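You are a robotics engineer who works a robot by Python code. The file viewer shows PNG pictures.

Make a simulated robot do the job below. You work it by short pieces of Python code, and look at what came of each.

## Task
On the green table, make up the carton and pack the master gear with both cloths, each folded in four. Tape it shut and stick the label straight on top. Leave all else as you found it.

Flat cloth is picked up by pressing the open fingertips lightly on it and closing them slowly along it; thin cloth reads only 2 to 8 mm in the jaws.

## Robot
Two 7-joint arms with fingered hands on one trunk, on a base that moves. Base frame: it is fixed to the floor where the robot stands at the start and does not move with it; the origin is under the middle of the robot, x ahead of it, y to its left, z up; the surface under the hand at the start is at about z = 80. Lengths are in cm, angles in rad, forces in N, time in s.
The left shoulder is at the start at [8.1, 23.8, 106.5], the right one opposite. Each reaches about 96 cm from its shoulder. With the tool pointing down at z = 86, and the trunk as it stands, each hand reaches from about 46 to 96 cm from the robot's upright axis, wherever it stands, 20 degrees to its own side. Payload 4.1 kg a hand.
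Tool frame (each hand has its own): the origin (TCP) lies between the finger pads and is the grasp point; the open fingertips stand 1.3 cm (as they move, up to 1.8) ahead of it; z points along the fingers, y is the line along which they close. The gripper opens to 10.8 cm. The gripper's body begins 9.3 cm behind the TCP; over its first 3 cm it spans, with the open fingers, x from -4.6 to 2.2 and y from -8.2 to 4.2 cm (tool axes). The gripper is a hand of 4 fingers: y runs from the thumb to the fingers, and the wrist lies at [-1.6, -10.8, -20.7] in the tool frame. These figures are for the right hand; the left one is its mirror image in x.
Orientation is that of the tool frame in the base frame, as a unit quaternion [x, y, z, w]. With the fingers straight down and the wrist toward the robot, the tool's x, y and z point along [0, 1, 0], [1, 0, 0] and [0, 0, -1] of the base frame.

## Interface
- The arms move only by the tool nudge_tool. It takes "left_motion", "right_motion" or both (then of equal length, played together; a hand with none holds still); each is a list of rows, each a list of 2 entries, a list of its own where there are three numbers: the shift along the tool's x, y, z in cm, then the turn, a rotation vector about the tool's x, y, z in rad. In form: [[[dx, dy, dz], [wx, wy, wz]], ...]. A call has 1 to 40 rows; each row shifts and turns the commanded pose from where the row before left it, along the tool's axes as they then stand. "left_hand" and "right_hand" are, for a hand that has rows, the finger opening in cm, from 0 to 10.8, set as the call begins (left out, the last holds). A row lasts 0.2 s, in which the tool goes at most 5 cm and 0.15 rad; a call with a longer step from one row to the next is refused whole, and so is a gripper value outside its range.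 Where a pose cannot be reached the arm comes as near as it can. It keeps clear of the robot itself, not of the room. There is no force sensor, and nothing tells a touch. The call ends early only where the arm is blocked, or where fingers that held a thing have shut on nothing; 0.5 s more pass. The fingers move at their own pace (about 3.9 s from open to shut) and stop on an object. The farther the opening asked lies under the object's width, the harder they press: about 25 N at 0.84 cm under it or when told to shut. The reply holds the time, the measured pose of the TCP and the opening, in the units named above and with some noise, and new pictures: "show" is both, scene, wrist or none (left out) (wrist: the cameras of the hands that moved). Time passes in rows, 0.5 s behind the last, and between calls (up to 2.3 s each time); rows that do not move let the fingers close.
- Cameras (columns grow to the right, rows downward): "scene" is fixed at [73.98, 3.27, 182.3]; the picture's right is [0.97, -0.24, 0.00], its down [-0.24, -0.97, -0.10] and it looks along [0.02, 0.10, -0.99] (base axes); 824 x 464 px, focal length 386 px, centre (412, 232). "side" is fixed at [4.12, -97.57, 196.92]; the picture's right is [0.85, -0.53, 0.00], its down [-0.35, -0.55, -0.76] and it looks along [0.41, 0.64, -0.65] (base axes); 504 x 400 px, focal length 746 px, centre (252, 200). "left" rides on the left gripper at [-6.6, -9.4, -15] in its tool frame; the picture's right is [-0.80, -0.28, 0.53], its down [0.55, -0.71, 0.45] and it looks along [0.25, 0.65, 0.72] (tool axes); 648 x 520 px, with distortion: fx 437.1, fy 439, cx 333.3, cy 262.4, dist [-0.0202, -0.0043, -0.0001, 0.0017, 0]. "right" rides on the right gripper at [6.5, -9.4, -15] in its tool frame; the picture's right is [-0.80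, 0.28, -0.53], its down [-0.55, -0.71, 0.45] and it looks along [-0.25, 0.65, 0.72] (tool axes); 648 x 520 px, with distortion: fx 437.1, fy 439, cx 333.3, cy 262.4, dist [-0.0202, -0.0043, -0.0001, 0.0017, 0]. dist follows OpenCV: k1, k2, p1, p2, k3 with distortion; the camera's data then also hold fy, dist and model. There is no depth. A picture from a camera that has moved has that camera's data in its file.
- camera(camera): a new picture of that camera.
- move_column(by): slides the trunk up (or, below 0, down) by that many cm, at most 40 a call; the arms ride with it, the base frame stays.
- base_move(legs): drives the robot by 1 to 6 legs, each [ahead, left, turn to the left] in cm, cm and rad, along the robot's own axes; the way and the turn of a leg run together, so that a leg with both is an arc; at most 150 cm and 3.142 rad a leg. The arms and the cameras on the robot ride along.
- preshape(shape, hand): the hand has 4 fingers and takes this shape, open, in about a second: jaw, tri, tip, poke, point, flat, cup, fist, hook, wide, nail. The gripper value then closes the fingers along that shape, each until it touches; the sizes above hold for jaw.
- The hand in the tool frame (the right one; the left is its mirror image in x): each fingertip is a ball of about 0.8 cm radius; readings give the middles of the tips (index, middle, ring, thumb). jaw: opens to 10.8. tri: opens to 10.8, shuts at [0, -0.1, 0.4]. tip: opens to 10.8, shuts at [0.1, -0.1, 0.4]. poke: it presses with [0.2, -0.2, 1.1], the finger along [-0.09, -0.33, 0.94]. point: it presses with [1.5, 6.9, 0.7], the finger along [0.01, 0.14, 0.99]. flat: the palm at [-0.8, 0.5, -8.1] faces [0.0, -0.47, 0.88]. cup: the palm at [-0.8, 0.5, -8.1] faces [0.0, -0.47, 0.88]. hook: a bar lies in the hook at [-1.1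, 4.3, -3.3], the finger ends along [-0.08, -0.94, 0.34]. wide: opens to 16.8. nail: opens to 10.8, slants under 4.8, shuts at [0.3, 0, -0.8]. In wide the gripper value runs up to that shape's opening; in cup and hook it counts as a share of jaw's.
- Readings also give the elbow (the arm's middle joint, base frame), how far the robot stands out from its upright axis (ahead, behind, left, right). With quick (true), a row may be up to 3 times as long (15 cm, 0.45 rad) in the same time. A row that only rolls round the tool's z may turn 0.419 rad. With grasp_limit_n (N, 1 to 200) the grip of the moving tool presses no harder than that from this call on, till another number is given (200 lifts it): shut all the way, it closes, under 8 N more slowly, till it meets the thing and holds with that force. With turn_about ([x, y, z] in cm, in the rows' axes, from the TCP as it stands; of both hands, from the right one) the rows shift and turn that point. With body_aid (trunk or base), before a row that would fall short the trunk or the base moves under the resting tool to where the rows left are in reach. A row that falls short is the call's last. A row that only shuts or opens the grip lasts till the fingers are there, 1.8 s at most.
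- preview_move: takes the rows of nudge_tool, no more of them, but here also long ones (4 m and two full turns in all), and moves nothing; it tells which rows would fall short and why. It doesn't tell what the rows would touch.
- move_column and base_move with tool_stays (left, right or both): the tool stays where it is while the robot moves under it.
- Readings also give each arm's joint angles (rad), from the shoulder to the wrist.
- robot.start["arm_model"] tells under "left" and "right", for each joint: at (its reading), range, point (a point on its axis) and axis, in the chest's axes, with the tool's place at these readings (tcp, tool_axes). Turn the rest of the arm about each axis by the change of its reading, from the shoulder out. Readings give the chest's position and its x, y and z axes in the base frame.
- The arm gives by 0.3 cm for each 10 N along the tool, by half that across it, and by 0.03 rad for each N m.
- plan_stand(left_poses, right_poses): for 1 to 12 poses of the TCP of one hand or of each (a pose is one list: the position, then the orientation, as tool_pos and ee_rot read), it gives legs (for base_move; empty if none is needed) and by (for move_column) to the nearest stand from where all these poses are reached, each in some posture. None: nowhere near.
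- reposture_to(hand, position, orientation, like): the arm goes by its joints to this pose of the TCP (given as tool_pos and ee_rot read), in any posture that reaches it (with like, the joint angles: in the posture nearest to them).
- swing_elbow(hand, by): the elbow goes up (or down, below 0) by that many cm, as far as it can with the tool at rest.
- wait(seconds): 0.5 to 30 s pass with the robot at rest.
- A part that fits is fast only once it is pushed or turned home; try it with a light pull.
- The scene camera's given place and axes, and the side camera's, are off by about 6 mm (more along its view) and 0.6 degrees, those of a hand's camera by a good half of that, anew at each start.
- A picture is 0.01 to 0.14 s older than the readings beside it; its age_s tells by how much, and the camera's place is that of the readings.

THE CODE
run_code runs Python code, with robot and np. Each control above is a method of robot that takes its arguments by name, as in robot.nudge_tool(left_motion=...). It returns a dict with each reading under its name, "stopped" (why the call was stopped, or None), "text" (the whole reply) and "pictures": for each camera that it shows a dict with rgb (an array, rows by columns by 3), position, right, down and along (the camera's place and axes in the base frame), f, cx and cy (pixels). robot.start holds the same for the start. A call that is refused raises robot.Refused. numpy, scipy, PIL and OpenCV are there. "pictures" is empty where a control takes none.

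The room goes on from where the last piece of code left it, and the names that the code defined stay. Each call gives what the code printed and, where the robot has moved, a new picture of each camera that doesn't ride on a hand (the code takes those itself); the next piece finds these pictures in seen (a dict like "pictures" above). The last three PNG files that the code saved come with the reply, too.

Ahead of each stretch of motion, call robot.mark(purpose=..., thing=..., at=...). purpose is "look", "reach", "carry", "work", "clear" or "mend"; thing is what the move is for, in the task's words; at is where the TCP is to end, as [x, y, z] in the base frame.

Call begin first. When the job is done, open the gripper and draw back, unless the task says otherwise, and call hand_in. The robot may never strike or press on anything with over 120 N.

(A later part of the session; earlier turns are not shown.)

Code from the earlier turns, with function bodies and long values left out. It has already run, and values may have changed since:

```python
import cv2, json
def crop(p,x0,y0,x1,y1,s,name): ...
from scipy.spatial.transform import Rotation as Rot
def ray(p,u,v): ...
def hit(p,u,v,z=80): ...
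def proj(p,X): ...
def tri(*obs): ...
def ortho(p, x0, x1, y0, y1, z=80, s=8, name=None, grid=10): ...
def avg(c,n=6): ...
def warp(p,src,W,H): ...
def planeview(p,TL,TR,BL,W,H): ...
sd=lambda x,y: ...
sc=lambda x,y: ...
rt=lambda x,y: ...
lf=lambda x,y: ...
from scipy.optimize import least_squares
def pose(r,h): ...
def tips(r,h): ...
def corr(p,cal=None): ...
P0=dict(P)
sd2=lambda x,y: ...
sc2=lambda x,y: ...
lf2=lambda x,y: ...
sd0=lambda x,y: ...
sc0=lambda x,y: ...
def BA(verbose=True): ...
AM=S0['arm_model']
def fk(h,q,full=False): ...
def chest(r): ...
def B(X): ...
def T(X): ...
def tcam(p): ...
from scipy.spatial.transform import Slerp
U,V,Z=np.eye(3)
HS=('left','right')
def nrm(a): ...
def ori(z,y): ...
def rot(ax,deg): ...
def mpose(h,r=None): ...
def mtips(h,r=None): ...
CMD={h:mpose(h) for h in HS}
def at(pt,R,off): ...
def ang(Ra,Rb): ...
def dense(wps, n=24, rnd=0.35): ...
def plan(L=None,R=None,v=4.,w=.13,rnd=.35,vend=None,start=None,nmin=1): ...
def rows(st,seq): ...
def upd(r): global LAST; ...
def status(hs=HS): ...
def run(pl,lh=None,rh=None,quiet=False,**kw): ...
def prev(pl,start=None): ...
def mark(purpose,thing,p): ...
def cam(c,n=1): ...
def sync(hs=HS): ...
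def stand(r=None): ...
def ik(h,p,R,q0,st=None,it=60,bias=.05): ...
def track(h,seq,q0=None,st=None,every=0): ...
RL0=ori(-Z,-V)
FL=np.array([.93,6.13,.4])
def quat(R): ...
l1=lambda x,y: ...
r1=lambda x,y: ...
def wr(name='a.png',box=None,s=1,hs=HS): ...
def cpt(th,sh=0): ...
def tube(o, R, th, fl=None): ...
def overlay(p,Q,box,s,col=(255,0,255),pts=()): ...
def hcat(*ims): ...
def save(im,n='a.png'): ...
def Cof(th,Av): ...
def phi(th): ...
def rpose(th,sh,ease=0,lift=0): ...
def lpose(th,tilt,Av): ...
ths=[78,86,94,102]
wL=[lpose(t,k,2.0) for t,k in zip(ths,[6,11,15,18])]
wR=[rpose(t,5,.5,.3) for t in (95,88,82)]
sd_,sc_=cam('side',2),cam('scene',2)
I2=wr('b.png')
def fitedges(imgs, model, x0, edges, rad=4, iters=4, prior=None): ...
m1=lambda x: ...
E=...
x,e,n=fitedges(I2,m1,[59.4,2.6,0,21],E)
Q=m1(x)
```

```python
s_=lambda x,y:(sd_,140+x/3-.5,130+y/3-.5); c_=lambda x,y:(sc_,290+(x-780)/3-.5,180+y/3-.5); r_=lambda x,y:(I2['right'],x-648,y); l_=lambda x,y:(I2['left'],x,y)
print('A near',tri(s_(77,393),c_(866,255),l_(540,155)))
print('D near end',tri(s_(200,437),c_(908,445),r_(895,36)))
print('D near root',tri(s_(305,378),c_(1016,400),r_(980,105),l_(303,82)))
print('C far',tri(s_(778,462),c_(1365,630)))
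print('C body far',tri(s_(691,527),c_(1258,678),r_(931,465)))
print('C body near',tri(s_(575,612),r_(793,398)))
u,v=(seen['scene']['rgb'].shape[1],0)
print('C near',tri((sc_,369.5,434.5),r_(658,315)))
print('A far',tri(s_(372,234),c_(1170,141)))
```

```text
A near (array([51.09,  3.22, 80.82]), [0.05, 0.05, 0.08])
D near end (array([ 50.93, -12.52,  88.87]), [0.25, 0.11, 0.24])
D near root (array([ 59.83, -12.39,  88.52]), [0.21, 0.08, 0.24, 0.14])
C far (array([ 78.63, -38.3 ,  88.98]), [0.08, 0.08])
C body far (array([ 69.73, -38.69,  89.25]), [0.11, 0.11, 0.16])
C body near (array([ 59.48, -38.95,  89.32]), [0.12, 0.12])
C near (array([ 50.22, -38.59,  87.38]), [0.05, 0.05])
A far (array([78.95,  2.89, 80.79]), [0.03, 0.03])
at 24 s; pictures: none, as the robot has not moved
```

```python
CL,CW=26.2,17.9
Bv=np.array([53.2,-23.0,80.3])
def rgrip(th,s=8.2,u=53.2,sh=0):
    t=np.radians(th); return np.array([u,Bv[1]-s*np.cos(t)+sh,Bv[2]+s*np.sin(t)]),ori(U,[0,np.sin(t),np.cos(t)])
def mix(Ra,Rb,t): return Slerp([0,1],Rot.from_matrix([Ra,Rb]))(t).as_matrix()
g=rgrip(28.5); RLg=ori(U,-V)
wR=[(np.array([52,-33,99.]),mix(CMD['right'][1],g[1],.45)),(np.array([44.5,-31,89.]),mix(CMD['right'][1],g[1],.9)),rgrip(28.5,u=46.5)]
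wL=[(np.array([56,10,91.]),mix(CMD['left'][1],RLg,.35)),(np.array([48,6,90.]),mix(CMD['left'][1],RLg,.8)),(np.array([46,3.2,88.5]),RLg)]
pl=plan(wL,wR); print(len(pl['left']),prev(pl))
qs={h:track(h,pl[h],every=6) for h in HS}; print(qs)
st1={h:pl[h][-1] for h in HS}
p2=plan([st1['left']]*3+[(np.array([53.4,3.2,88.5]),RLg)],[g,rgrip(60),rgrip(90),rgrip(90)],start=st1)
qs={h:track(h,p2[h],qs[h][0],every=8) for h in HS}; print(qs)
st2={h:p2[h][-1] for h in HS}
mid=(st2['left'][0]+st2['right'][0])/2
def both(cen,R): return [(np.asarray(cen)+R@(st2[h][0]-mid),R@st2[h][1]) for h in HS]
W_=[both([56,-10,97],rot(V,15)),both([64,-11,106],rot(V,55)),both([72,-13,108],rot(Z,15)@rot(V,90)),both([72,-14,105.2],rot(Z,30)@rot(V,90))]
p3=plan([w[0] for w in W_],[w[1] for w in W_],start=st2)
print({h:track(h,p3[h],qs[h][0],every=6) for h in HS})
```

```text
18 every row is in reach
left fingertips at the last pose, as now bent (base frame): [[46.3, 3.3, 87.7], [46.3, 3.1, 89.5], [45.9, 3.0, 91.2], [44.5, 15.3, 89.2]]
right fingertips at the last pose, as now bent (base frame): [[50.1, -20.3, 89.0], [50.2, -21.7, 90.2], [50.0, -23.3, 91.0], [50.7, -27.3, 79.2]]
   0 [ 0.51  0.75 -0.38  1.77  1.6  -1.21 -0.87] 0.0 [34. 43. 95.]
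   6 [ 0.28  0.86 -0.39  2.34  1.06 -0.99 -0.66] 0.0 [26. 48. 95.]
   12 [ 0.05  0.82 -0.83  2.48 -0.19 -0.74 -0.42] 0.0 [18. 48. 90.]
   17 [-0.29  0.43 -0.75  2.19 -1.03 -0.27 -0.45] 0.0 [ 3. 37. 84.]
   0 [ 1.2   0.95 -0.82  1.62  1.69 -1.58 -0.79] 0.0 [ 33. -52. 117.]
   6 [ 0.45  1.41 -0.54  2.35  1.23 -0.58 -0.45] 0.0 [ 10. -63. 113.]
   12 [-0.32  0.77 -0.34  2.26  0.34  0.15 -0.45] 0.0 [ -8. -49.  91.]
   17 [-0.28  0.5  -0.47  1.86  0.3   0.75 -0.59] 0.0 [ -7. -40.  85.]
{'left': (array([-0.2940985 ,  0.42506269, -0.74546108,  2.19363773, -1.025061  ,
       -0.27283939, -0.44774103]), np.float64(0.002), np.float64(0.02), (4, 9)), 'right': (array([-0.2828997 ,  0.50048054, -0.4694321 ,  1.86338644,  0.3030585 ,
        0.74847873, -0.58923688]), np.float64(0.0), np.float64(0.11), (4, 8))}
   0 [-0.29  0.43 -0.75  2.19 -1.03 -0.28 -0.44] 0.0 [ 3. 37. 84.]
   8 [-0.27  0.46 -0.76  2.19 -1.09 -0.3  -0.35] 0.0 [ 4. 38. 84.]
   12 [-0.07  0.5  -0.74  2.08 -0.96 -0.34 -0.31] 0.0 [12. 39. 84.]
   0 [-0.23  0.49 -0.47  1.83  0.32  0.73 -0.59] 0.0 [ -5. -40.  84.]
   8 [-0.07  0.68 -0.57  2.04 -0.09  0.12 -0.83] 0.0 [  1. -47.  87.]
   12 [-0.02  0.72 -0.63  2.08 -0.19 -0.01 -0.83] 0.0 [  2. -49.  88.]
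{'left': (array([-0.06924218,  0.50156745, -0.74132815,  2.08078896, -0.96309435,
       -0.33651874, -0.30744125]), np.float64(0.0), np.float64(0.32), (4, 0)), 'right': (array([-0.02403396,  0.72435516, -0.63455344,  2.0814178 , -0.19241017,
       -0.00992826, -0.8328542 ]), np.float64(0.0), np.float64(0.43), (4, 10))}
   0 [ 0.05  0.61 -0.85  2.17 -0.8  -0.53 -0.32] 0.0 [17. 42. 86.]
   6 [ 0.86  0.93 -0.81  2.36  0.68 -1.14 -0.2 ] 0.0 [ 41.  44. 107.]
   12 [ 1.24  0.86 -0.81  1.81  1.5  -1.26 -0.09] 0.0 [ 47.  38. 117.]
   16 [ 1.25  0.86 -0.93  1.93  1.32 -1.2   0.39] 0.0 [ 47.  37. 117.]
   0 [ 0.04  0.8  -0.67  2.15 -0.16 -0.12 -0.75] 0.0 [  4. -51.  90.]
   6 [ 1.2   1.3  -1.23  2.22  1.12 -0.5  -0.54] 0.0 [ 24. -59. 121.]
   12 [ 1.58  0.65 -1.07  0.79  2.11 -1.62 -1.41] 0.0 [ 42. -39. 125.]
   16 [ 1.67  0.33 -0.68  0.19  1.56 -1.98 -1.87] 0.227 [ 44. -31. 123.]
{'left': (array([ 1.25239503,  0.85952659, -0.9291434 ,  1.92721294,  1.31892592,
       -1.20415761,  0.38629309]), np.float64(0.0), np.float64(0.07), (4, 4)), 'right': (array([ 1.66500827,  0.33285276, -0.67541555,  0.19198383,  1.56026631,
       -1.97626405, -1.87033958]), np.float64(0.227), np.float64(0.03), (6, 16))}
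at 24 s; pictures: scene, side
```

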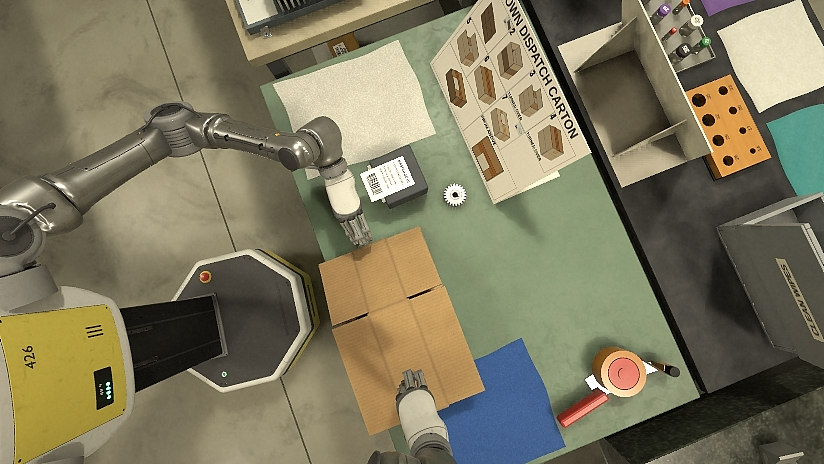

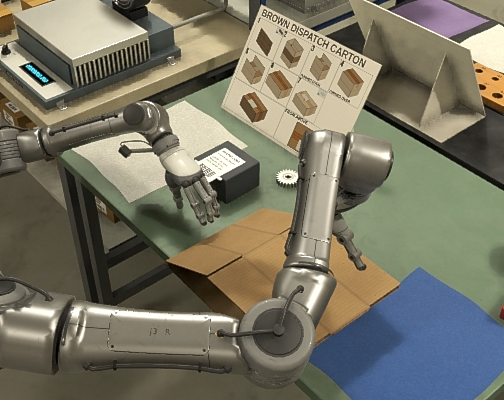

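```python
W_=[both([56,-10,97],rot(V,15)),both([62,-11,106],rot(V,55)),both([66,-12,108],rot(V,90))]
p3=plan([w[0] for w in W_],[w[1] for w in W_],start=st2)
full={h:pl[h]+p2[h]+p3[h] for h in HS}
tx=prev(full); print(tx)
if 'short' not in tx:
    mark('reach','carton',wR[-1][0])
    run(pl,lh=5,rh=2.8)
    I2=wr()
```

```text
every row is in reach
left fingertips at the last pose, as now bent (base frame): [[65.2, 3.7, 107.6], [67.0, 3.8, 107.6], [68.7, 3.9, 108.0], [65.1, 15.9, 107.8]]
right fingertips at the last pose, as now bent (base frame): [[67.2, -10.5, 107.6], [68.9, -9.9, 107.7], [70.6, -9.7, 108.1], [70.2, -22.2, 107.9]]
t 28.6 rows 18
left pos [45.96  3.16 88.52] err [-0.04 -0.04  0.02] [-0.    -0.     0.001] open 4.86 q [-0.35  0.34 -0.73  2.23 -0.78 -0.25 -0.78] elb [-0. 35. 83.]
    tips [[-0.88, 3.29, 0.57], [1.02, 3.33, 0.44], [2.65, 3.45, 0.08], [0.31, -3.26, 0.3]]
right pos [ 46.43 -30.25  84.2 ] err [-0.07 -0.05 -0.01] [ 0.006  0.002 -0.   ] open 2.84 q [-0.22  0.68 -0.64  1.93  0.63  0.82 -0.86] elb [ -5. -46.  88.]
    tips [[0.84, 2.13, 0.34], [-0.98, 2.16, 0.43], [-2.6, 2.21, -0.03], [-0.16, -2.37, 0.3]]
at 29 s; pictures: scene, side, a.png
```

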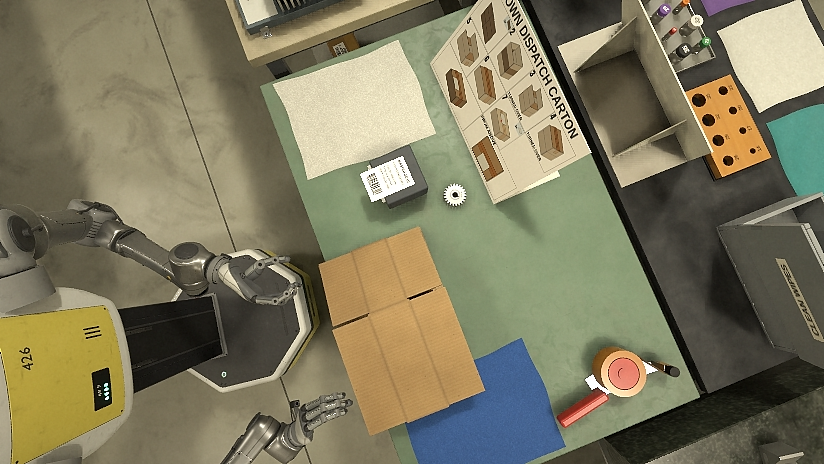

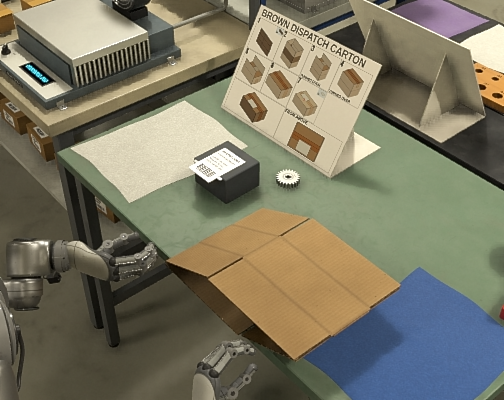

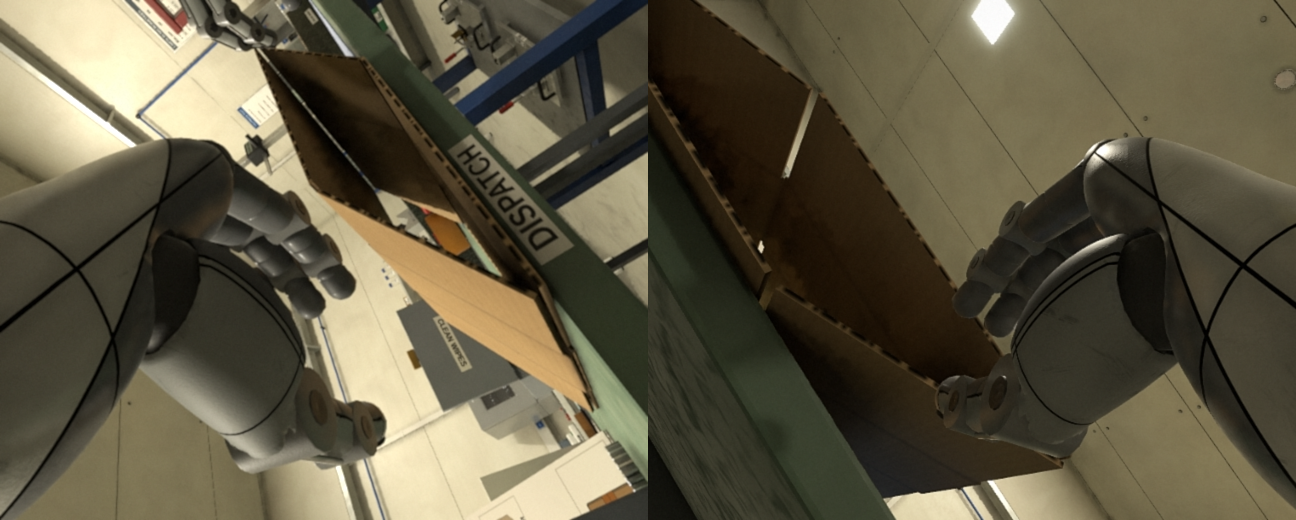

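```python
print(tri((I2['right'],131,287),(I2['left'],365,58)), hit(I2['left'],258,50,88.5))
def hitpl(p,u,v,P0_,n): d=ray(p,u,v); return p['position']+d*((np.asarray(P0_)-p['position'])@n)/(d@n)
for uv in[(131,287),(200,330),(285,384)]: print(hitpl(I2['right'],*uv,[50.5,0,0],U).round(2))
print(hitpl(I2['left'],258,50,[50.4,0,0],U).round(2),hitpl(I2['left'],365,58,[50.5,0,0],U).round(2))
print(mtips('right').round(2))
Q=tube([59.9,3.2,80.3],rot(Z,-.6),28.5)
save(hcat(overlay(I2['left'],Q,(230,20,630,420),1.6),overlay(I2['right'],Q,(0,100,420,500),1.6)))
```

```text
(array([ 51.06, -22.92,  80.17]), [0.29, 0.29]) [ 51.38711736 -39.73022868  88.5       ]
[ 50.5  -23.13  80.27]
[ 50.5  -26.37  81.88]
[ 50.5  -30.79  84.01]
[ 50.4  -37.2   88.19] [ 50.5  -21.72  79.97]
[[ 46.77 -28.51  85.68]
 [ 46.86 -30.1   86.57]
 [ 46.4  -31.5   87.38]
 [ 46.72 -31.51  82.19]]
at 29 s; pictures: a.png
```

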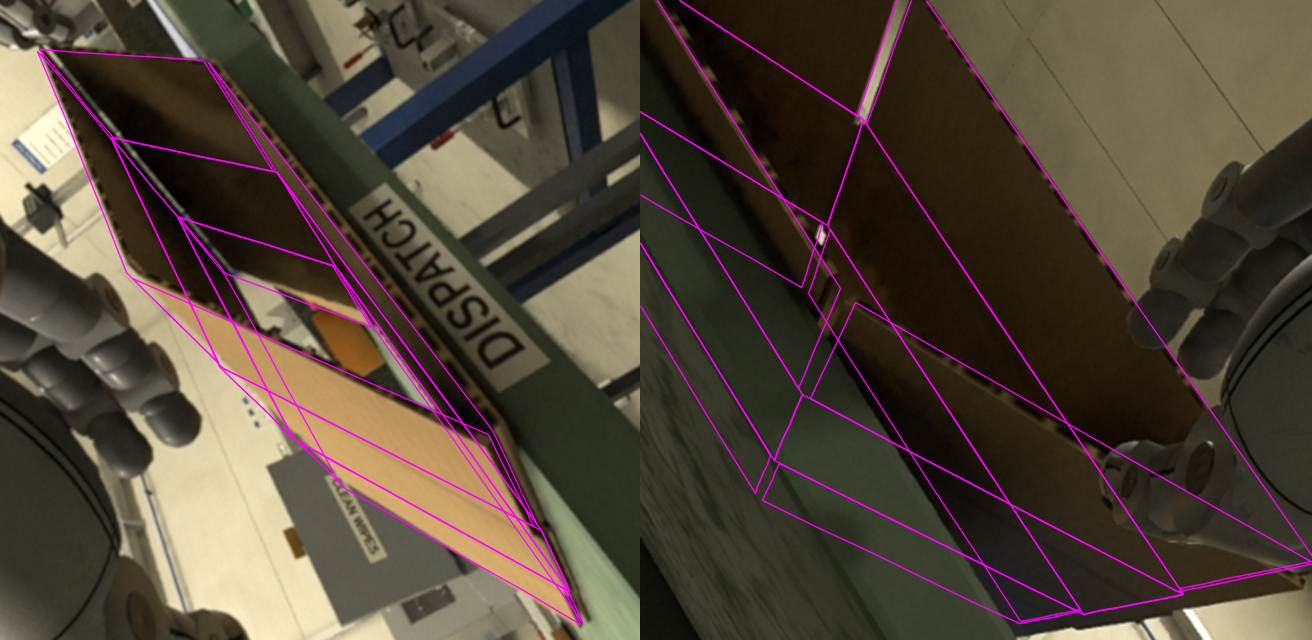

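```python
Bv=np.array([53.3,-23.0,80.2])
g=rgrip(27,8.0,53.4)
mark('reach','carton',g[0])
run(plan(None,[g],v=2.5))
def hold(hs,n): return {h:[CMD[h]]*n for h in hs}
run(hold(['right'],1),rh=0,grasp_limit_n=12)
I2=wr()
```

```text
t 29.9 rows 5
right pos [ 53.31 -30.2   83.8 ] err [-0.09 -0.07 -0.03] [ 0.005 -0.     0.001] open 2.84 q [-0.06  0.62 -0.64  1.79  0.68  0.79 -0.82] elb [  1. -45.  86.]
    tips [[0.84, 2.13, 0.34], [-0.98, 2.16, 0.43], [-2.6, 2.21, -0.03], [-0.16, -2.37, 0.3]]
t 31.8 rows 1
right pos [ 53.3  -30.22  83.81] err [-0.1  -0.09 -0.02] [0.004 0.003 0.001] open 0.16 q [-0.06  0.62 -0.64  1.8   0.68  0.79 -0.82] elb [  1. -45.  86.]
    tips [[0.78, 0.47, 0.4], [-1.0, 0.37, 0.25], [-2.79, 0.37, 0.03], [0.14, -1.17, 0.33]]
at 32 s; pictures: scene, side, a.png
```

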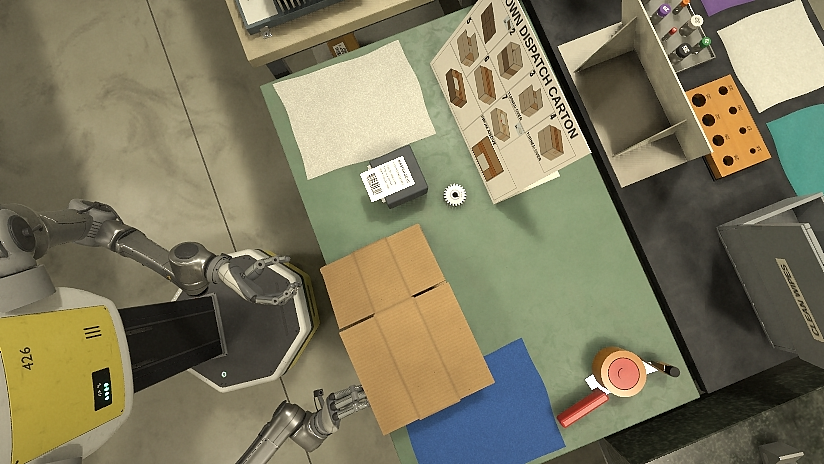

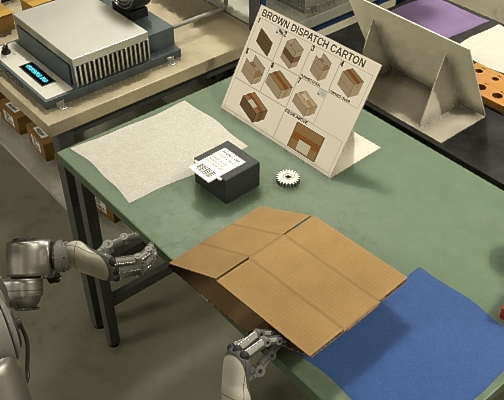

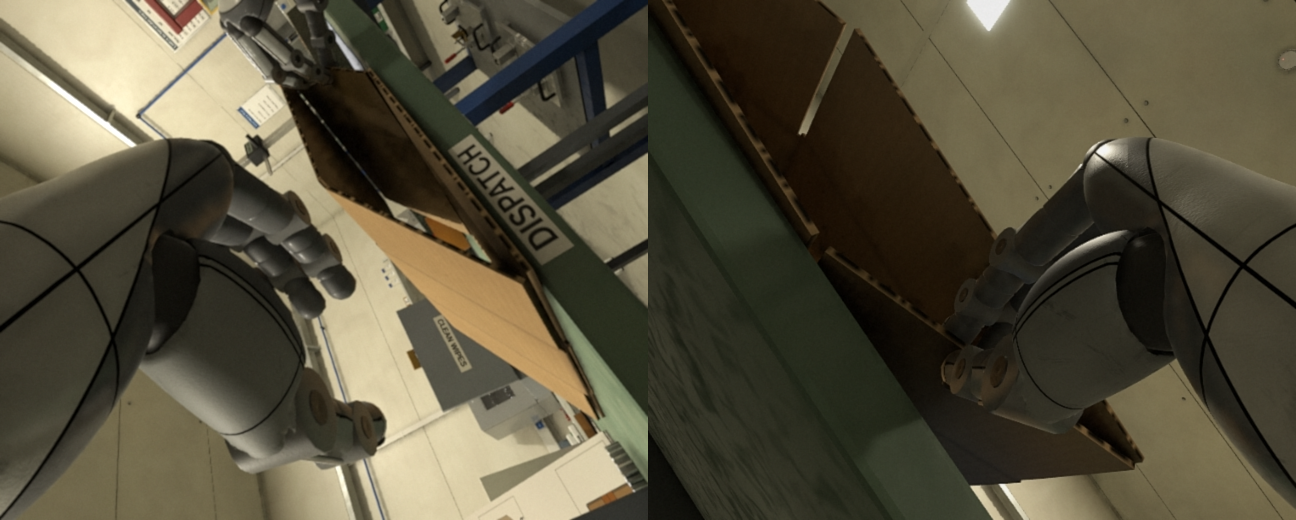

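```python
wR=[(rgrip(t,8.0,53.4)[0]+Z*.25*(t-27)/63,rgrip(t)[1]) for t in(40,53,66,79,90)]
mark('work','carton',wR[-1][0])
run(plan(None,wR,v=2.5,w=.12))
I2=wr(); sd_,sc_=cam('side',2),cam('scene',2)
Q=tube([59.9,3.2,80.3],rot(Z,-.6),90)
save(hcat(overlay(sd_,Q,(140,130,400,370),3),overlay(sc_,Q,(290,180,500,430),3)),'b.png')
```

```text
t 35.2 rows 11
right pos [ 53.32 -22.99  88.48] err [-0.08  0.01  0.03] [0.006 0.005 0.001] open 0.06 q [-0.04  0.71 -0.61  2.16  0.22 -0.09 -1.24] elb [  2. -48.  88.]
    tips [[0.89, 0.63, 0.48], [-1.02, 0.29, 0.28], [-2.65, 0.05, -0.13], [0.14, -1.17, 0.33]]
at 35 s; pictures: scene, side, a.png, b.png
```

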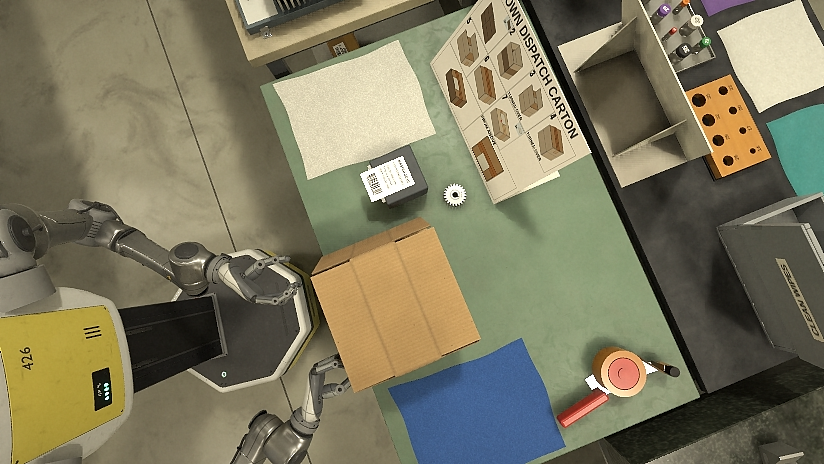

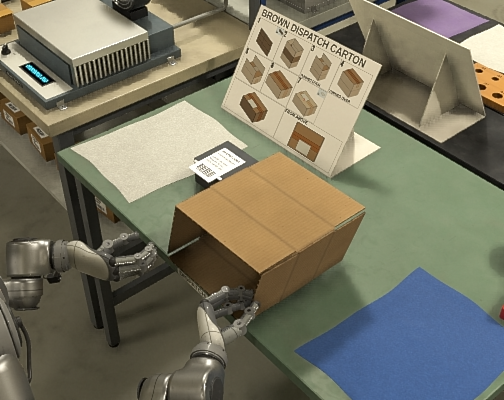

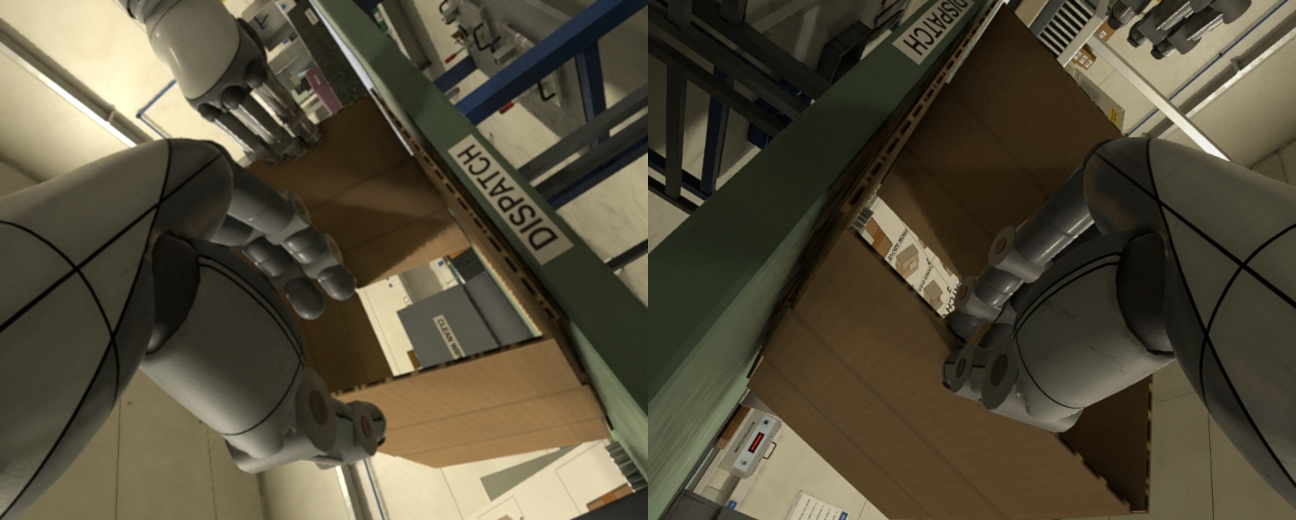

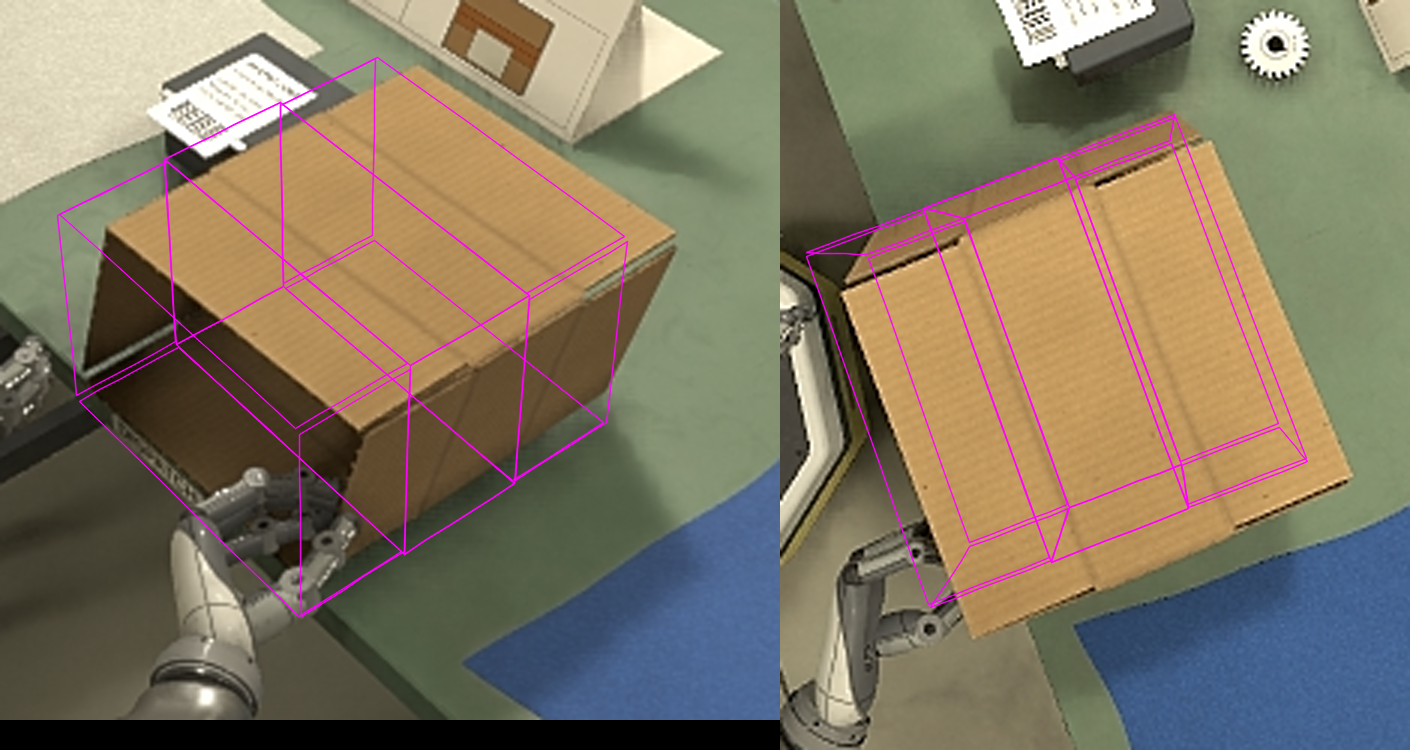

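```python
s_=lambda x,y:(sd_,140+x/3-.5,130+y/3-.5); c_=lambda x,y:(sc_,290+(x-780)/3-.5,180+y/3-.5); r_=lambda x,y:(I2['right'],x-648,y); l_=lambda x,y:(I2['left'],x,y)
print('A near',tri(s_(82,373),c_(880,222),r_(1008,3)))
print('D near',tri(s_(107,228),c_(842,291)))
print('D far',tri(s_(418,67),c_(1212,141)))
print('C far',tri(s_(676,233),c_(1352,477)))
print('C near',tri(s_(360,431),c_(973,637)))
print('B near',tri(r_(850,230),l_(368,97)))
print('B far',hit(sd_,140+607/3-.5,130+392/3-.5,80.4))
print(mtips('right').round(2))
```

```text
A near (array([52.81,  5.18, 81.01]), [0.51, 0.43, 0.45])
D near (array([52.56, -0.27, 98.28]), [0.04, 0.04])
D far (array([80.83,  0.21, 97.84]), [0.04, 0.04])
C far (array([ 81.22, -25.19,  98.59]), [0.02, 0.02])
C near (array([ 53.09, -25.71,  98.84]), [0.11, 0.11])
B near (array([ 53.33, -21.28,  81.51]), [0.01, 0.01])
B far [ 81.06984953 -20.9765407   80.4       ]
[[ 53.8  -22.35  87.59]
 [ 53.61 -22.7   89.5 ]
 [ 53.21 -22.95  91.13]
 [ 53.65 -24.15  88.33]]
at 35 s; pictures: none, as the robot has not moved
```

```python
RL73=ori(U,[0,-np.sin(np.radians(75)),-np.cos(np.radians(75))])
mark('reach','carton',[58,2.5,89])
run(plan([(np.array([50.5,2.6,89.]),RL73),(np.array([58,2.55,89.]),RL73)],None,v=3),lh=3.2)
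I2=wr()
run(hold(['left'],1),lh=0,grasp_limit_n=12)
I3=wr('b.png')
```

```text
t 37.1 rows 7
left pos [58.    2.56 89.04] err [-0.    0.01  0.04] [0.003 0.002 0.003] open 3.2 q [ 0.1   0.52 -0.81  2.13 -0.51 -0.61 -0.85] elb [18. 39. 84.]
    tips [[-0.8, 2.43, 0.39], [0.96, 2.45, 0.32], [2.8, 2.3, -0.06], [0.18, -2.51, 0.22]]
t 38.8 rows 1
left pos [57.95  2.53 89.03] err [-0.05 -0.02  0.03] [0.001 0.001 0.004] open 0.0 q [ 0.1   0.52 -0.81  2.13 -0.51 -0.61 -0.85] elb [18. 39. 84.]
    tips [[-0.77, 0.26, 0.55], [1.01, 0.45, 0.35], [2.8, 0.2, 0.14], [-0.05, -1.18, 0.47]]
at 39 s; pictures: scene, side, a.png, b.png
```

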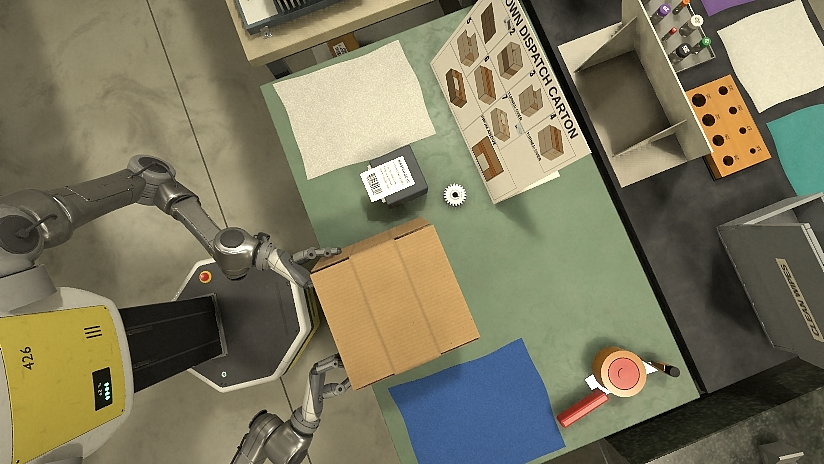

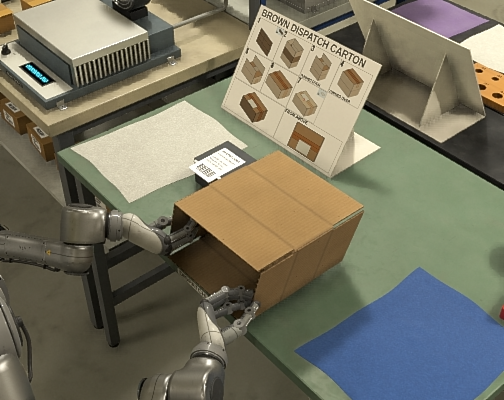

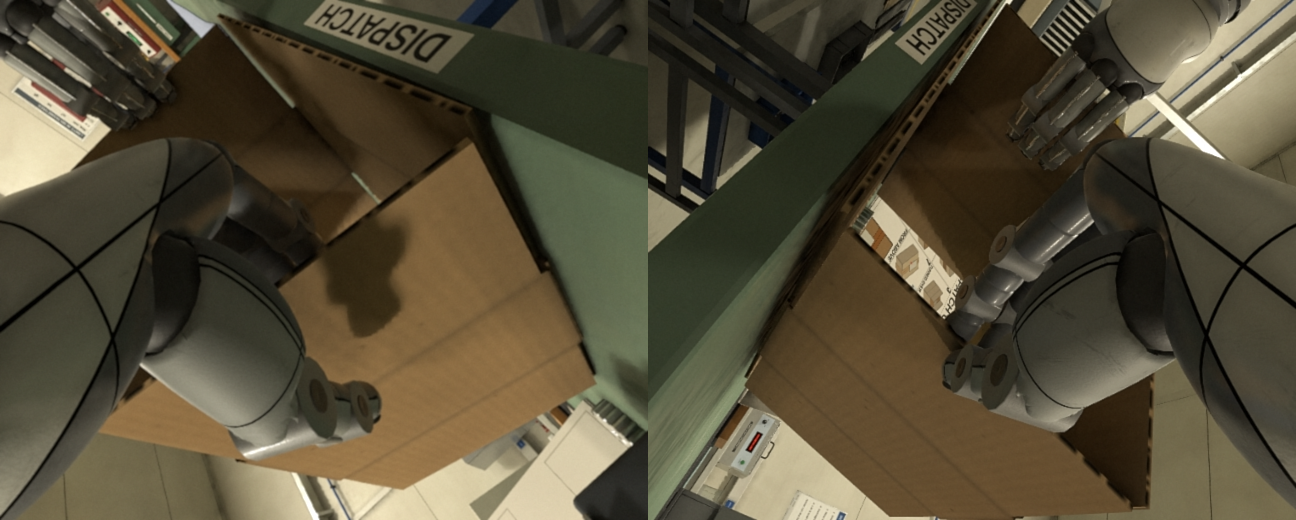

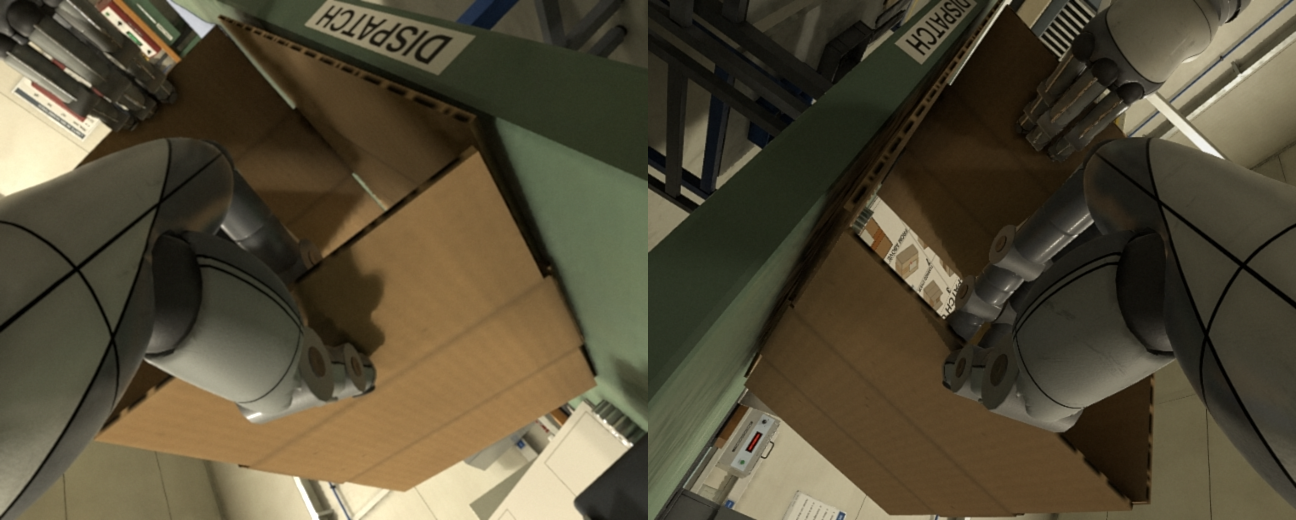

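```python
g=(np.array([58.2,-23.0,89.0]),rgrip(82)[1])
mark('mend','carton',g[0])
pl=plan(None,[g],v=2); pl['right']=[CMD['right']]*3+pl['right']
run(pl,rh=2.2)
run(hold(['right'],1),rh=0,grasp_limit_n=12)
status(['left'])
I2=wr()
```

```text
t 41.9 rows 8
right pos [ 58.22 -23.01  88.96] err [ 0.02 -0.01 -0.04] [0.005 0.003 0.002] open 2.38 q [ 0.07  0.67 -0.61  2.04  0.3   0.   -1.18] elb [  6. -47.  87.]
    tips [[0.78, 1.75, 0.37], [-1.03, 1.88, 0.34], [-2.75, 1.91, 0.04], [-0.07, -1.96, 0.26]]
t 43.8 rows 1
right pos [ 58.19 -23.04  88.97] err [-0.01 -0.04 -0.03] [0.005 0.003 0.002] open 0.22 q [ 0.07  0.67 -0.61  2.04  0.3   0.   -1.18] elb [  6. -47.  87.]
    tips [[0.89, 0.49, 0.41], [-0.99, 0.36, 0.33], [-2.69, 0.24, 0.1], [0.08, -1.1, 0.15]]
left pos [57.96  2.59 89.02] err [-0.04  0.04  0.02] [0.006 0.002 0.003] open 0.0 q [ 0.1   0.52 -0.81  2.13 -0.51 -0.61 -0.85] elb [18. 39. 84.]
    tips [[-0.88, 0.27, 0.4], [0.97, 0.46, 0.32], [2.69, 0.31, 0.04], [-0.09, -1.14, 0.37]]
at 44 s; pictures: scene, side, a.png
```

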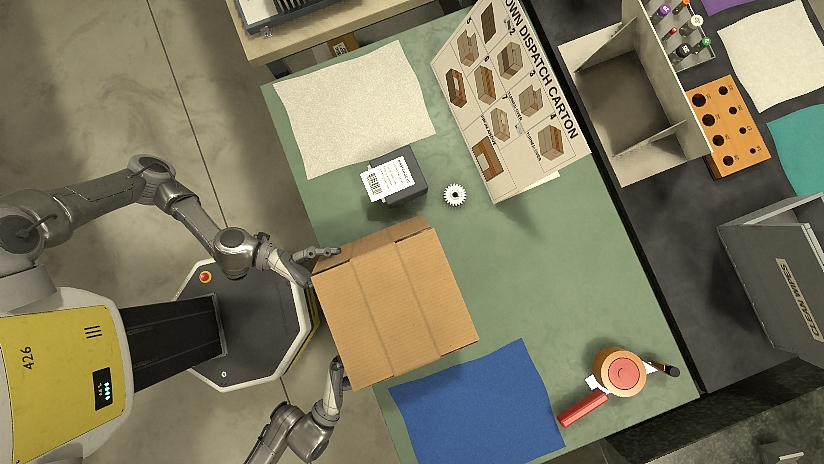

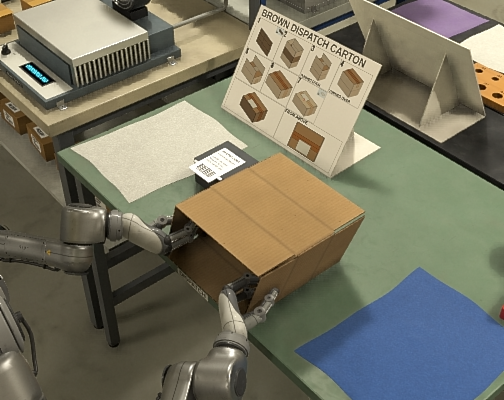

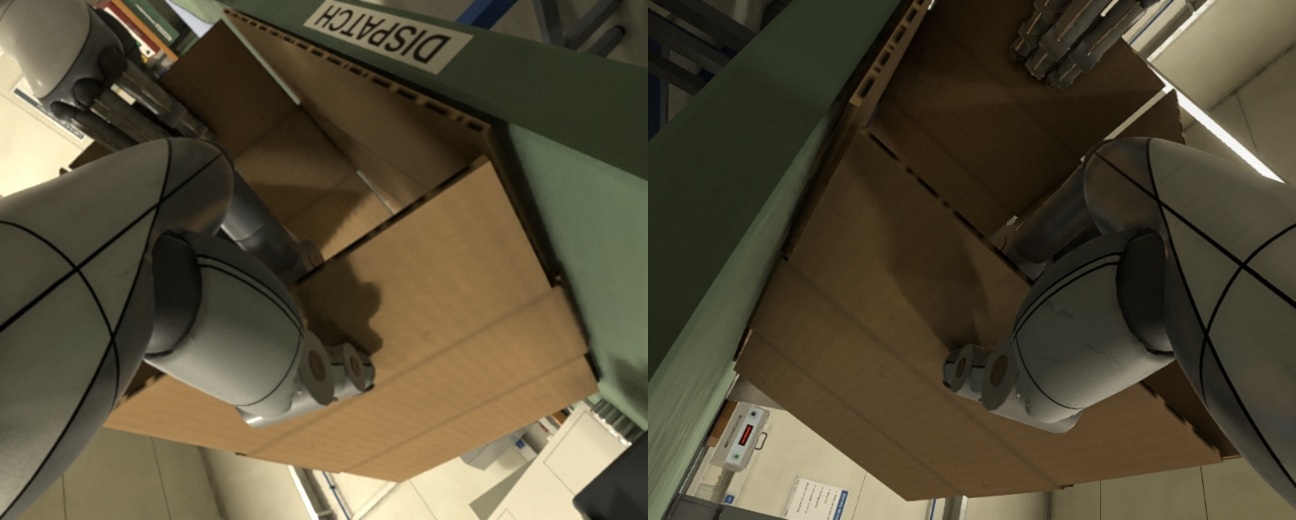

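```python
pA=corr(P0['scene']); pB=dict(pA); pB['position']=pA['position']-[0,0,12]
for a,b in[((156,301),(117,309)),((68,308),(0,320)),((162,395),(124,418)),((172,375),(133,395))]: print(tri((pA,*a),(pB,*b)))
print('base front',hit(pA,312,305,25),hit(pA,300,290,35))
def mkstand(u,v,hd,z): return np.array([u,v,z]),rot(Z,hd)
# gun frame: h (along handle), w (toward blade side), n = h x w ; lying: n = -Z
def gunpose(roller,d,al,grip=(24,5.6),mode=1):
    a=np.radians(al); h=d*np.cos(a)+Z*np.sin(a); w=-d*np.sin(a)+Z*np.cos(a); n=np.cross(h,w)
    return roller+h*grip[0]+w*grip[1],ori(n,-w*mode)
def tapepath(c,psi,top,mode=1,al=(70,55,45,0)):
    d=np.array([-np.cos(np.radians(psi)),np.sin(np.radians(psi)),0]); c=np.array([c[0],c[1],top])
    return [gunpose(c-14.4*d-5*Z,d,al[0],mode=mode),gunpose(c-14.4*d,d,al[0],mode=mode),gunpose(c-12*d+1.2*Z,d,al[1],mode=mode),gunpose(c+12*d+1.2*Z,d,al[2],mode=mode),gunpose(c+14.4*d,d,(al[2]+al[3])/2,mode=mode),gunpose(c+14.4*d-5*Z,d,al[3],mode=mode)]
def iksol(h,p,R,st,n=8,seeds=None):
    rs=np.random.RandomState(0); rg=np.array(AM[h]['range']); best=[]
    for i in range(n):
        q0=np.array([.9,.9,-.7,1.6,1.3,-1.3,0.])+rs.randn(7)*[.3,.3,.4,.3,.8,.3,1.3]*(i>0)
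        q,e,el=ik(h,p,R,np.clip(q0,rg[:,0],rg[:,1]),st,it=80)
        if e<.01: best.append((np.minimum(q-rg[:,0],rg[:,1]-q).min(),q))
    best.sort(key=lambda t:-t[0]); return best
for psi in(45,60,75,90):
  for top in(99.3,90.7):
    st=mkstand(0,0,0,124); wp=tapepath((72,-8),psi,top)
    b=iksol('right',*wp[0],st,4)
    if not b: print(psi,top,'no start'); continue
    seq=plan(None,wp[1:],start={'right':wp[0]},v=6,w=.25)['right']
    q,e,m,mj=track('right',seq,b[0][1],st); pp,RR,pts,_=fk('right',q)
    print(psi,top,'q0',b[0][1].round(1),'q1',q.round(1),e,m,mj,'elbow',(pts[3]+st[0]).round(0),'wrist',(pts[5]+st[0]).round(0))
```

```text
(array([13.85,  9.71, 89.91]), [0.29, 0.29])
(array([  9.31,  11.02, 107.62]), [0.31, 0.31])
(array([ 11.64, -11.43,  90.09]), [0.32, 0.32])
(array([17.34, -7.04, 94.28]), [0.22, 0.22])
base front [31.14311415 -1.54598935 25.        ] [30.70822934  5.24157461 35.        ]
45 99.3 q0 [ 1.4  1.  -1.7  1.1  0.2  1.  -0.5] q1 [ 2.   0.1 -2.2  2.2  0.1 -1.1 -0.6] 0.0 0.22 (4, 9) elbow [ 44. -11. 136.] wrist [ 29.   6. 111.]
45 90.7 q0 [ 1.2  0.9 -1.5  1.   0.1  1.  -0.6] q1 [ 1.6  0.1 -2.2  2.1 -0.  -1.2 -0.8] 0.001 0.29 (4, 8) elbow [ 46. -15. 123.] wrist [ 29.   6. 102.]
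60 99.3 q0 [ 1.4  1.2 -1.6  1.5  0.3  0.5 -0.6] q1 [ 1.9  0.  -2.   1.9  0.4 -1.1 -0.8] 0.0 0.39 (4, 7) elbow [ 44.  -8. 132.] wrist [ 34.  16. 111.]
60 90.7 q0 [ 1.1  1.1 -1.3  1.4  0.1  0.5 -0.6] q1 [ 1.6 -0.  -2.1  1.7  0.3 -1.2 -0.9] 0.0 0.38 (2, 12) elbow [ 44. -10. 122.] wrist [ 34.  16. 102.]
75 99.3 q0 [ 1.1  1.3 -1.3  1.9  0.3  0.1 -0.6] q1 [ 1.7 -0.1 -1.9  1.5  0.7 -1.2 -1. ] 0.0 0.31 (2, 12) elbow [ 43.  -5. 126.] wrist [ 42.  25. 111.]
75 90.7 q0 [ 0.9  1.1 -1.1  1.7 -0.   0.1 -0.5] q1 [ 1.5 -0.2 -1.9  1.3  0.5 -1.2 -1.1] 0.0 0.23 (2, 12) elbow [ 41.  -5. 117.] wrist [ 42.  25. 102.]
90 99.3 q0 [ 1.   1.2 -1.1  2.1  0.1 -0.4 -0.5] q1 [ 1.6 -0.4 -1.7  0.6  0.7 -1.1 -1.4] 0.043 0.02 (2, 12) elbow [ 37.   2. 117.] wrist [ 52.  31. 111.]
90 90.7 q0 [ 0.8  1.1 -1.1  2.  -0.2 -0.4 -0.4] q1 [ 2.7 -0.4  0.2  0.4  0.   1.4 -1.9] 5.094 0.02 (2, 11) elbow [ 17.   8. 148.] wrist [ 24.  31. 173.]
at 44 s; pictures: none, as the robot has not moved
```

```python
HW=12.8
def pair(cen,R,th=90,hw=HW):
    Rr=rot(U,-(th-90))
    return (np.asarray(cen)+R@(V*hw),R@Rr@ori(U,-V)),(np.asarray(cen)-R@(V*hw),R@Rr@ori(U,V))
W_=[pair([58,-10.2,92.5],rot(V,3),92),pair([57.5,-10.2,101],rot(V,22),96),pair([57,-10,107.5],rot(V,55),96),pair([56,-10,107.5],rot(Z,-3)@rot(V,90),96)]
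pl=plan([w[0] for w in W_],[w[1] for w in W_],v=3,w=.1)
print({h:track(h,pl[h],every=8) for h in HS}); tx=prev(pl); print(tx[:200])
if 'short' not in tx:
    mark('carry','carton',W_[-1][1][0]); run(pl); I2=wr()
```

```text
0 [ 0.09  0.51 -0.79  2.13 -0.5  -0.57 -0.82] 0.0 [18. 39. 84.]
   8 [ 0.79  0.97 -0.99  2.49  0.2  -1.14  0.04] 0.037 [ 38.  46. 105.]
   16 [ 1.45  1.21 -1.18  2.24  1.61 -0.89 -0.03] 0.0 [ 41.  46. 127.]
   19 [ 1.45  1.15 -1.12  2.1   1.87 -0.99 -0.15] 0.0 [ 42.  44. 126.]
   0 [ 0.09  0.68 -0.61  2.05  0.28 -0.05 -1.16] 0.0 [  7. -48.  87.]
   8 [ 0.74  1.17 -0.74  2.39  0.93 -0.77 -0.71] 0.0 [ 20. -59. 110.]
   16 [ 1.22  1.11 -0.8   1.98  1.94 -1.26 -0.7 ] 0.0 [ 29. -55. 120.]
   19 [ 1.26  1.05 -0.82  1.85  2.06 -1.38 -0.67] 0.0 [ 31. -54. 120.]
{'left': (array([ 1.44580862,  1.1549579 , -1.12339498,  2.09556765,  1.86740028,
       -0.99046244, -0.15055551]), np.float64(0.043), np.float64(0.02), (4, 7)), 'right': (array([ 1.26161213,  1.05467588, -0.82251125,  1.84933021,  2.05800933,
       -1.37674591, -0.67246764]), np.float64(0.0), np.float64(0.12), (4, 7))}
every row is in reach
left fingertips at the last pose, as now bent (base frame): [[54.9, 9.7, 107.2], [56.8, 9.9, 107.3], [58.4, 10.3, 107.6], [55.4, 11.3, 107.2]]
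right fingertips at the last pose, 
t 48.5 rows 20
left pos [ 56.64   2.8  107.56] err [-0.03  0.02  0.06] [ 0.004 -0.002 -0.002] open 0.0 q [ 1.71  1.2  -1.45  2.12  1.99 -0.81 -0.22] elb [ 41.  44. 133.]
    tips [[-0.88, 0.27, 0.4], [1.04, 0.49, 0.44], [2.71, 0.58, -0.04], [-0.09, -1.14, 0.37]]
right pos [ 55.34 -22.71 107.52] err [0.01 0.07 0.02] [-0.002  0.004  0.002] open 0.29 q [ 1.17  1.   -0.66  1.87  1.99 -1.48 -0.61] elb [ 31. -53. 117.]
    tips [[0.89, 0.49, 0.41], [-1.04, 0.42, 0.19], [-2.68, 0.22, 0.01], [0.08, -1.1, 0.15]]
at 49 s; pictures: scene, side, a.png
```

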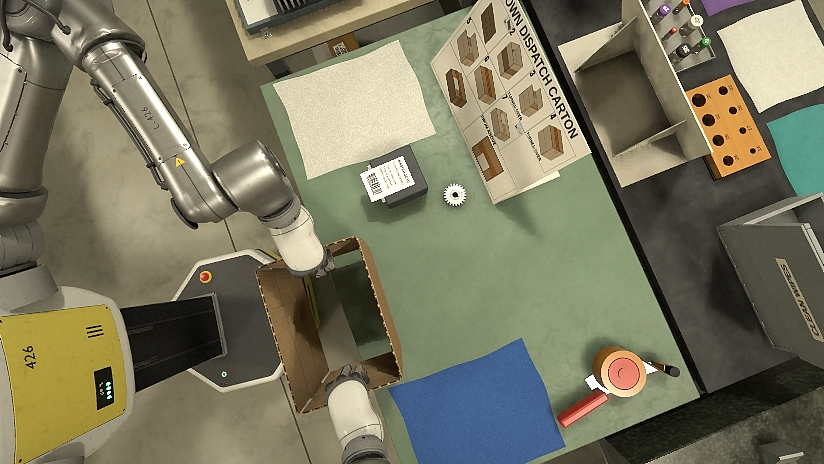

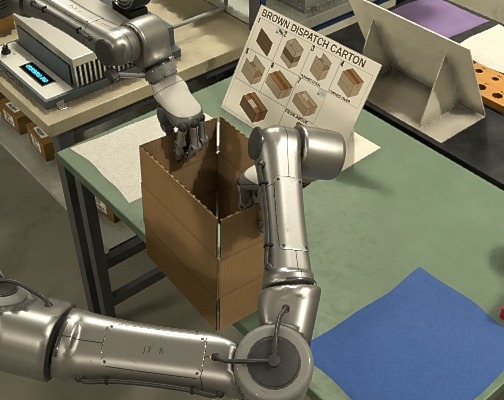

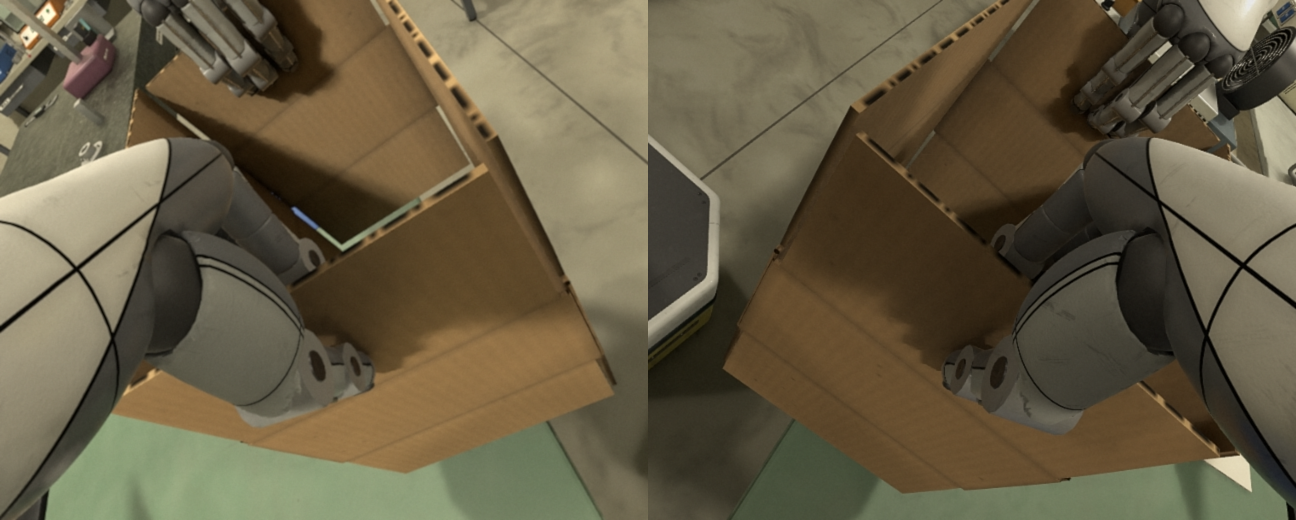

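```python
CH,CF=10.2,8.9
def box(c,yaw,th=90,top=None,bot=None,R=None):
    # c: centre of the body; local y along the long walls (left), x across; walls N F L R; flaps t*, b*
    t=np.radians(th-90); a=V*CL/2; b=np.array([np.cos(t),np.sin(t),0])*CW/2
    cs={'N':(-b+a,-b-a),'F':(b+a,b-a),'L':(a-b,a+b),'R':(-a-b,-a+b)}; Q={}
    for n,(p,q) in cs.items():
        e=nrm(q-p); nin=np.cross(Z,e); nin*=np.sign(nin@-(p+q))
        Q[n]=np.array([p-Z*CH/2,q-Z*CH/2,q+Z*CH/2,p+Z*CH/2])
        for s,nm,fl in((1,'t',top),(-1,'b',bot)):
            f=np.radians((fl or {}).get(n,0) if not np.isscalar(fl) else fl); dd=(s*Z*np.cos(f)+nin*np.sin(f))*CF
            p2,q2=p+e*.25+s*Z*CH/2,q-e*.25+s*Z*CH/2; Q[nm+n]=np.array([p2,q2,q2+dd,p2+dd])
    Rm=rot(Z,yaw) if R is None else R@rot(Z,yaw)
    return {k:np.asarray(c)+q@Rm.T for k,q in Q.items()}
sd_,sc_=cam('side',2),cam('scene',2)
Q=box([56,-10,98.8],-3,90)
save(hcat(overlay(sd_,Q,(120,90,320,340),3),overlay(sc_,Q,(240,220,420,430),3.5)))
```

```text
at 49 s; pictures: a.png
```

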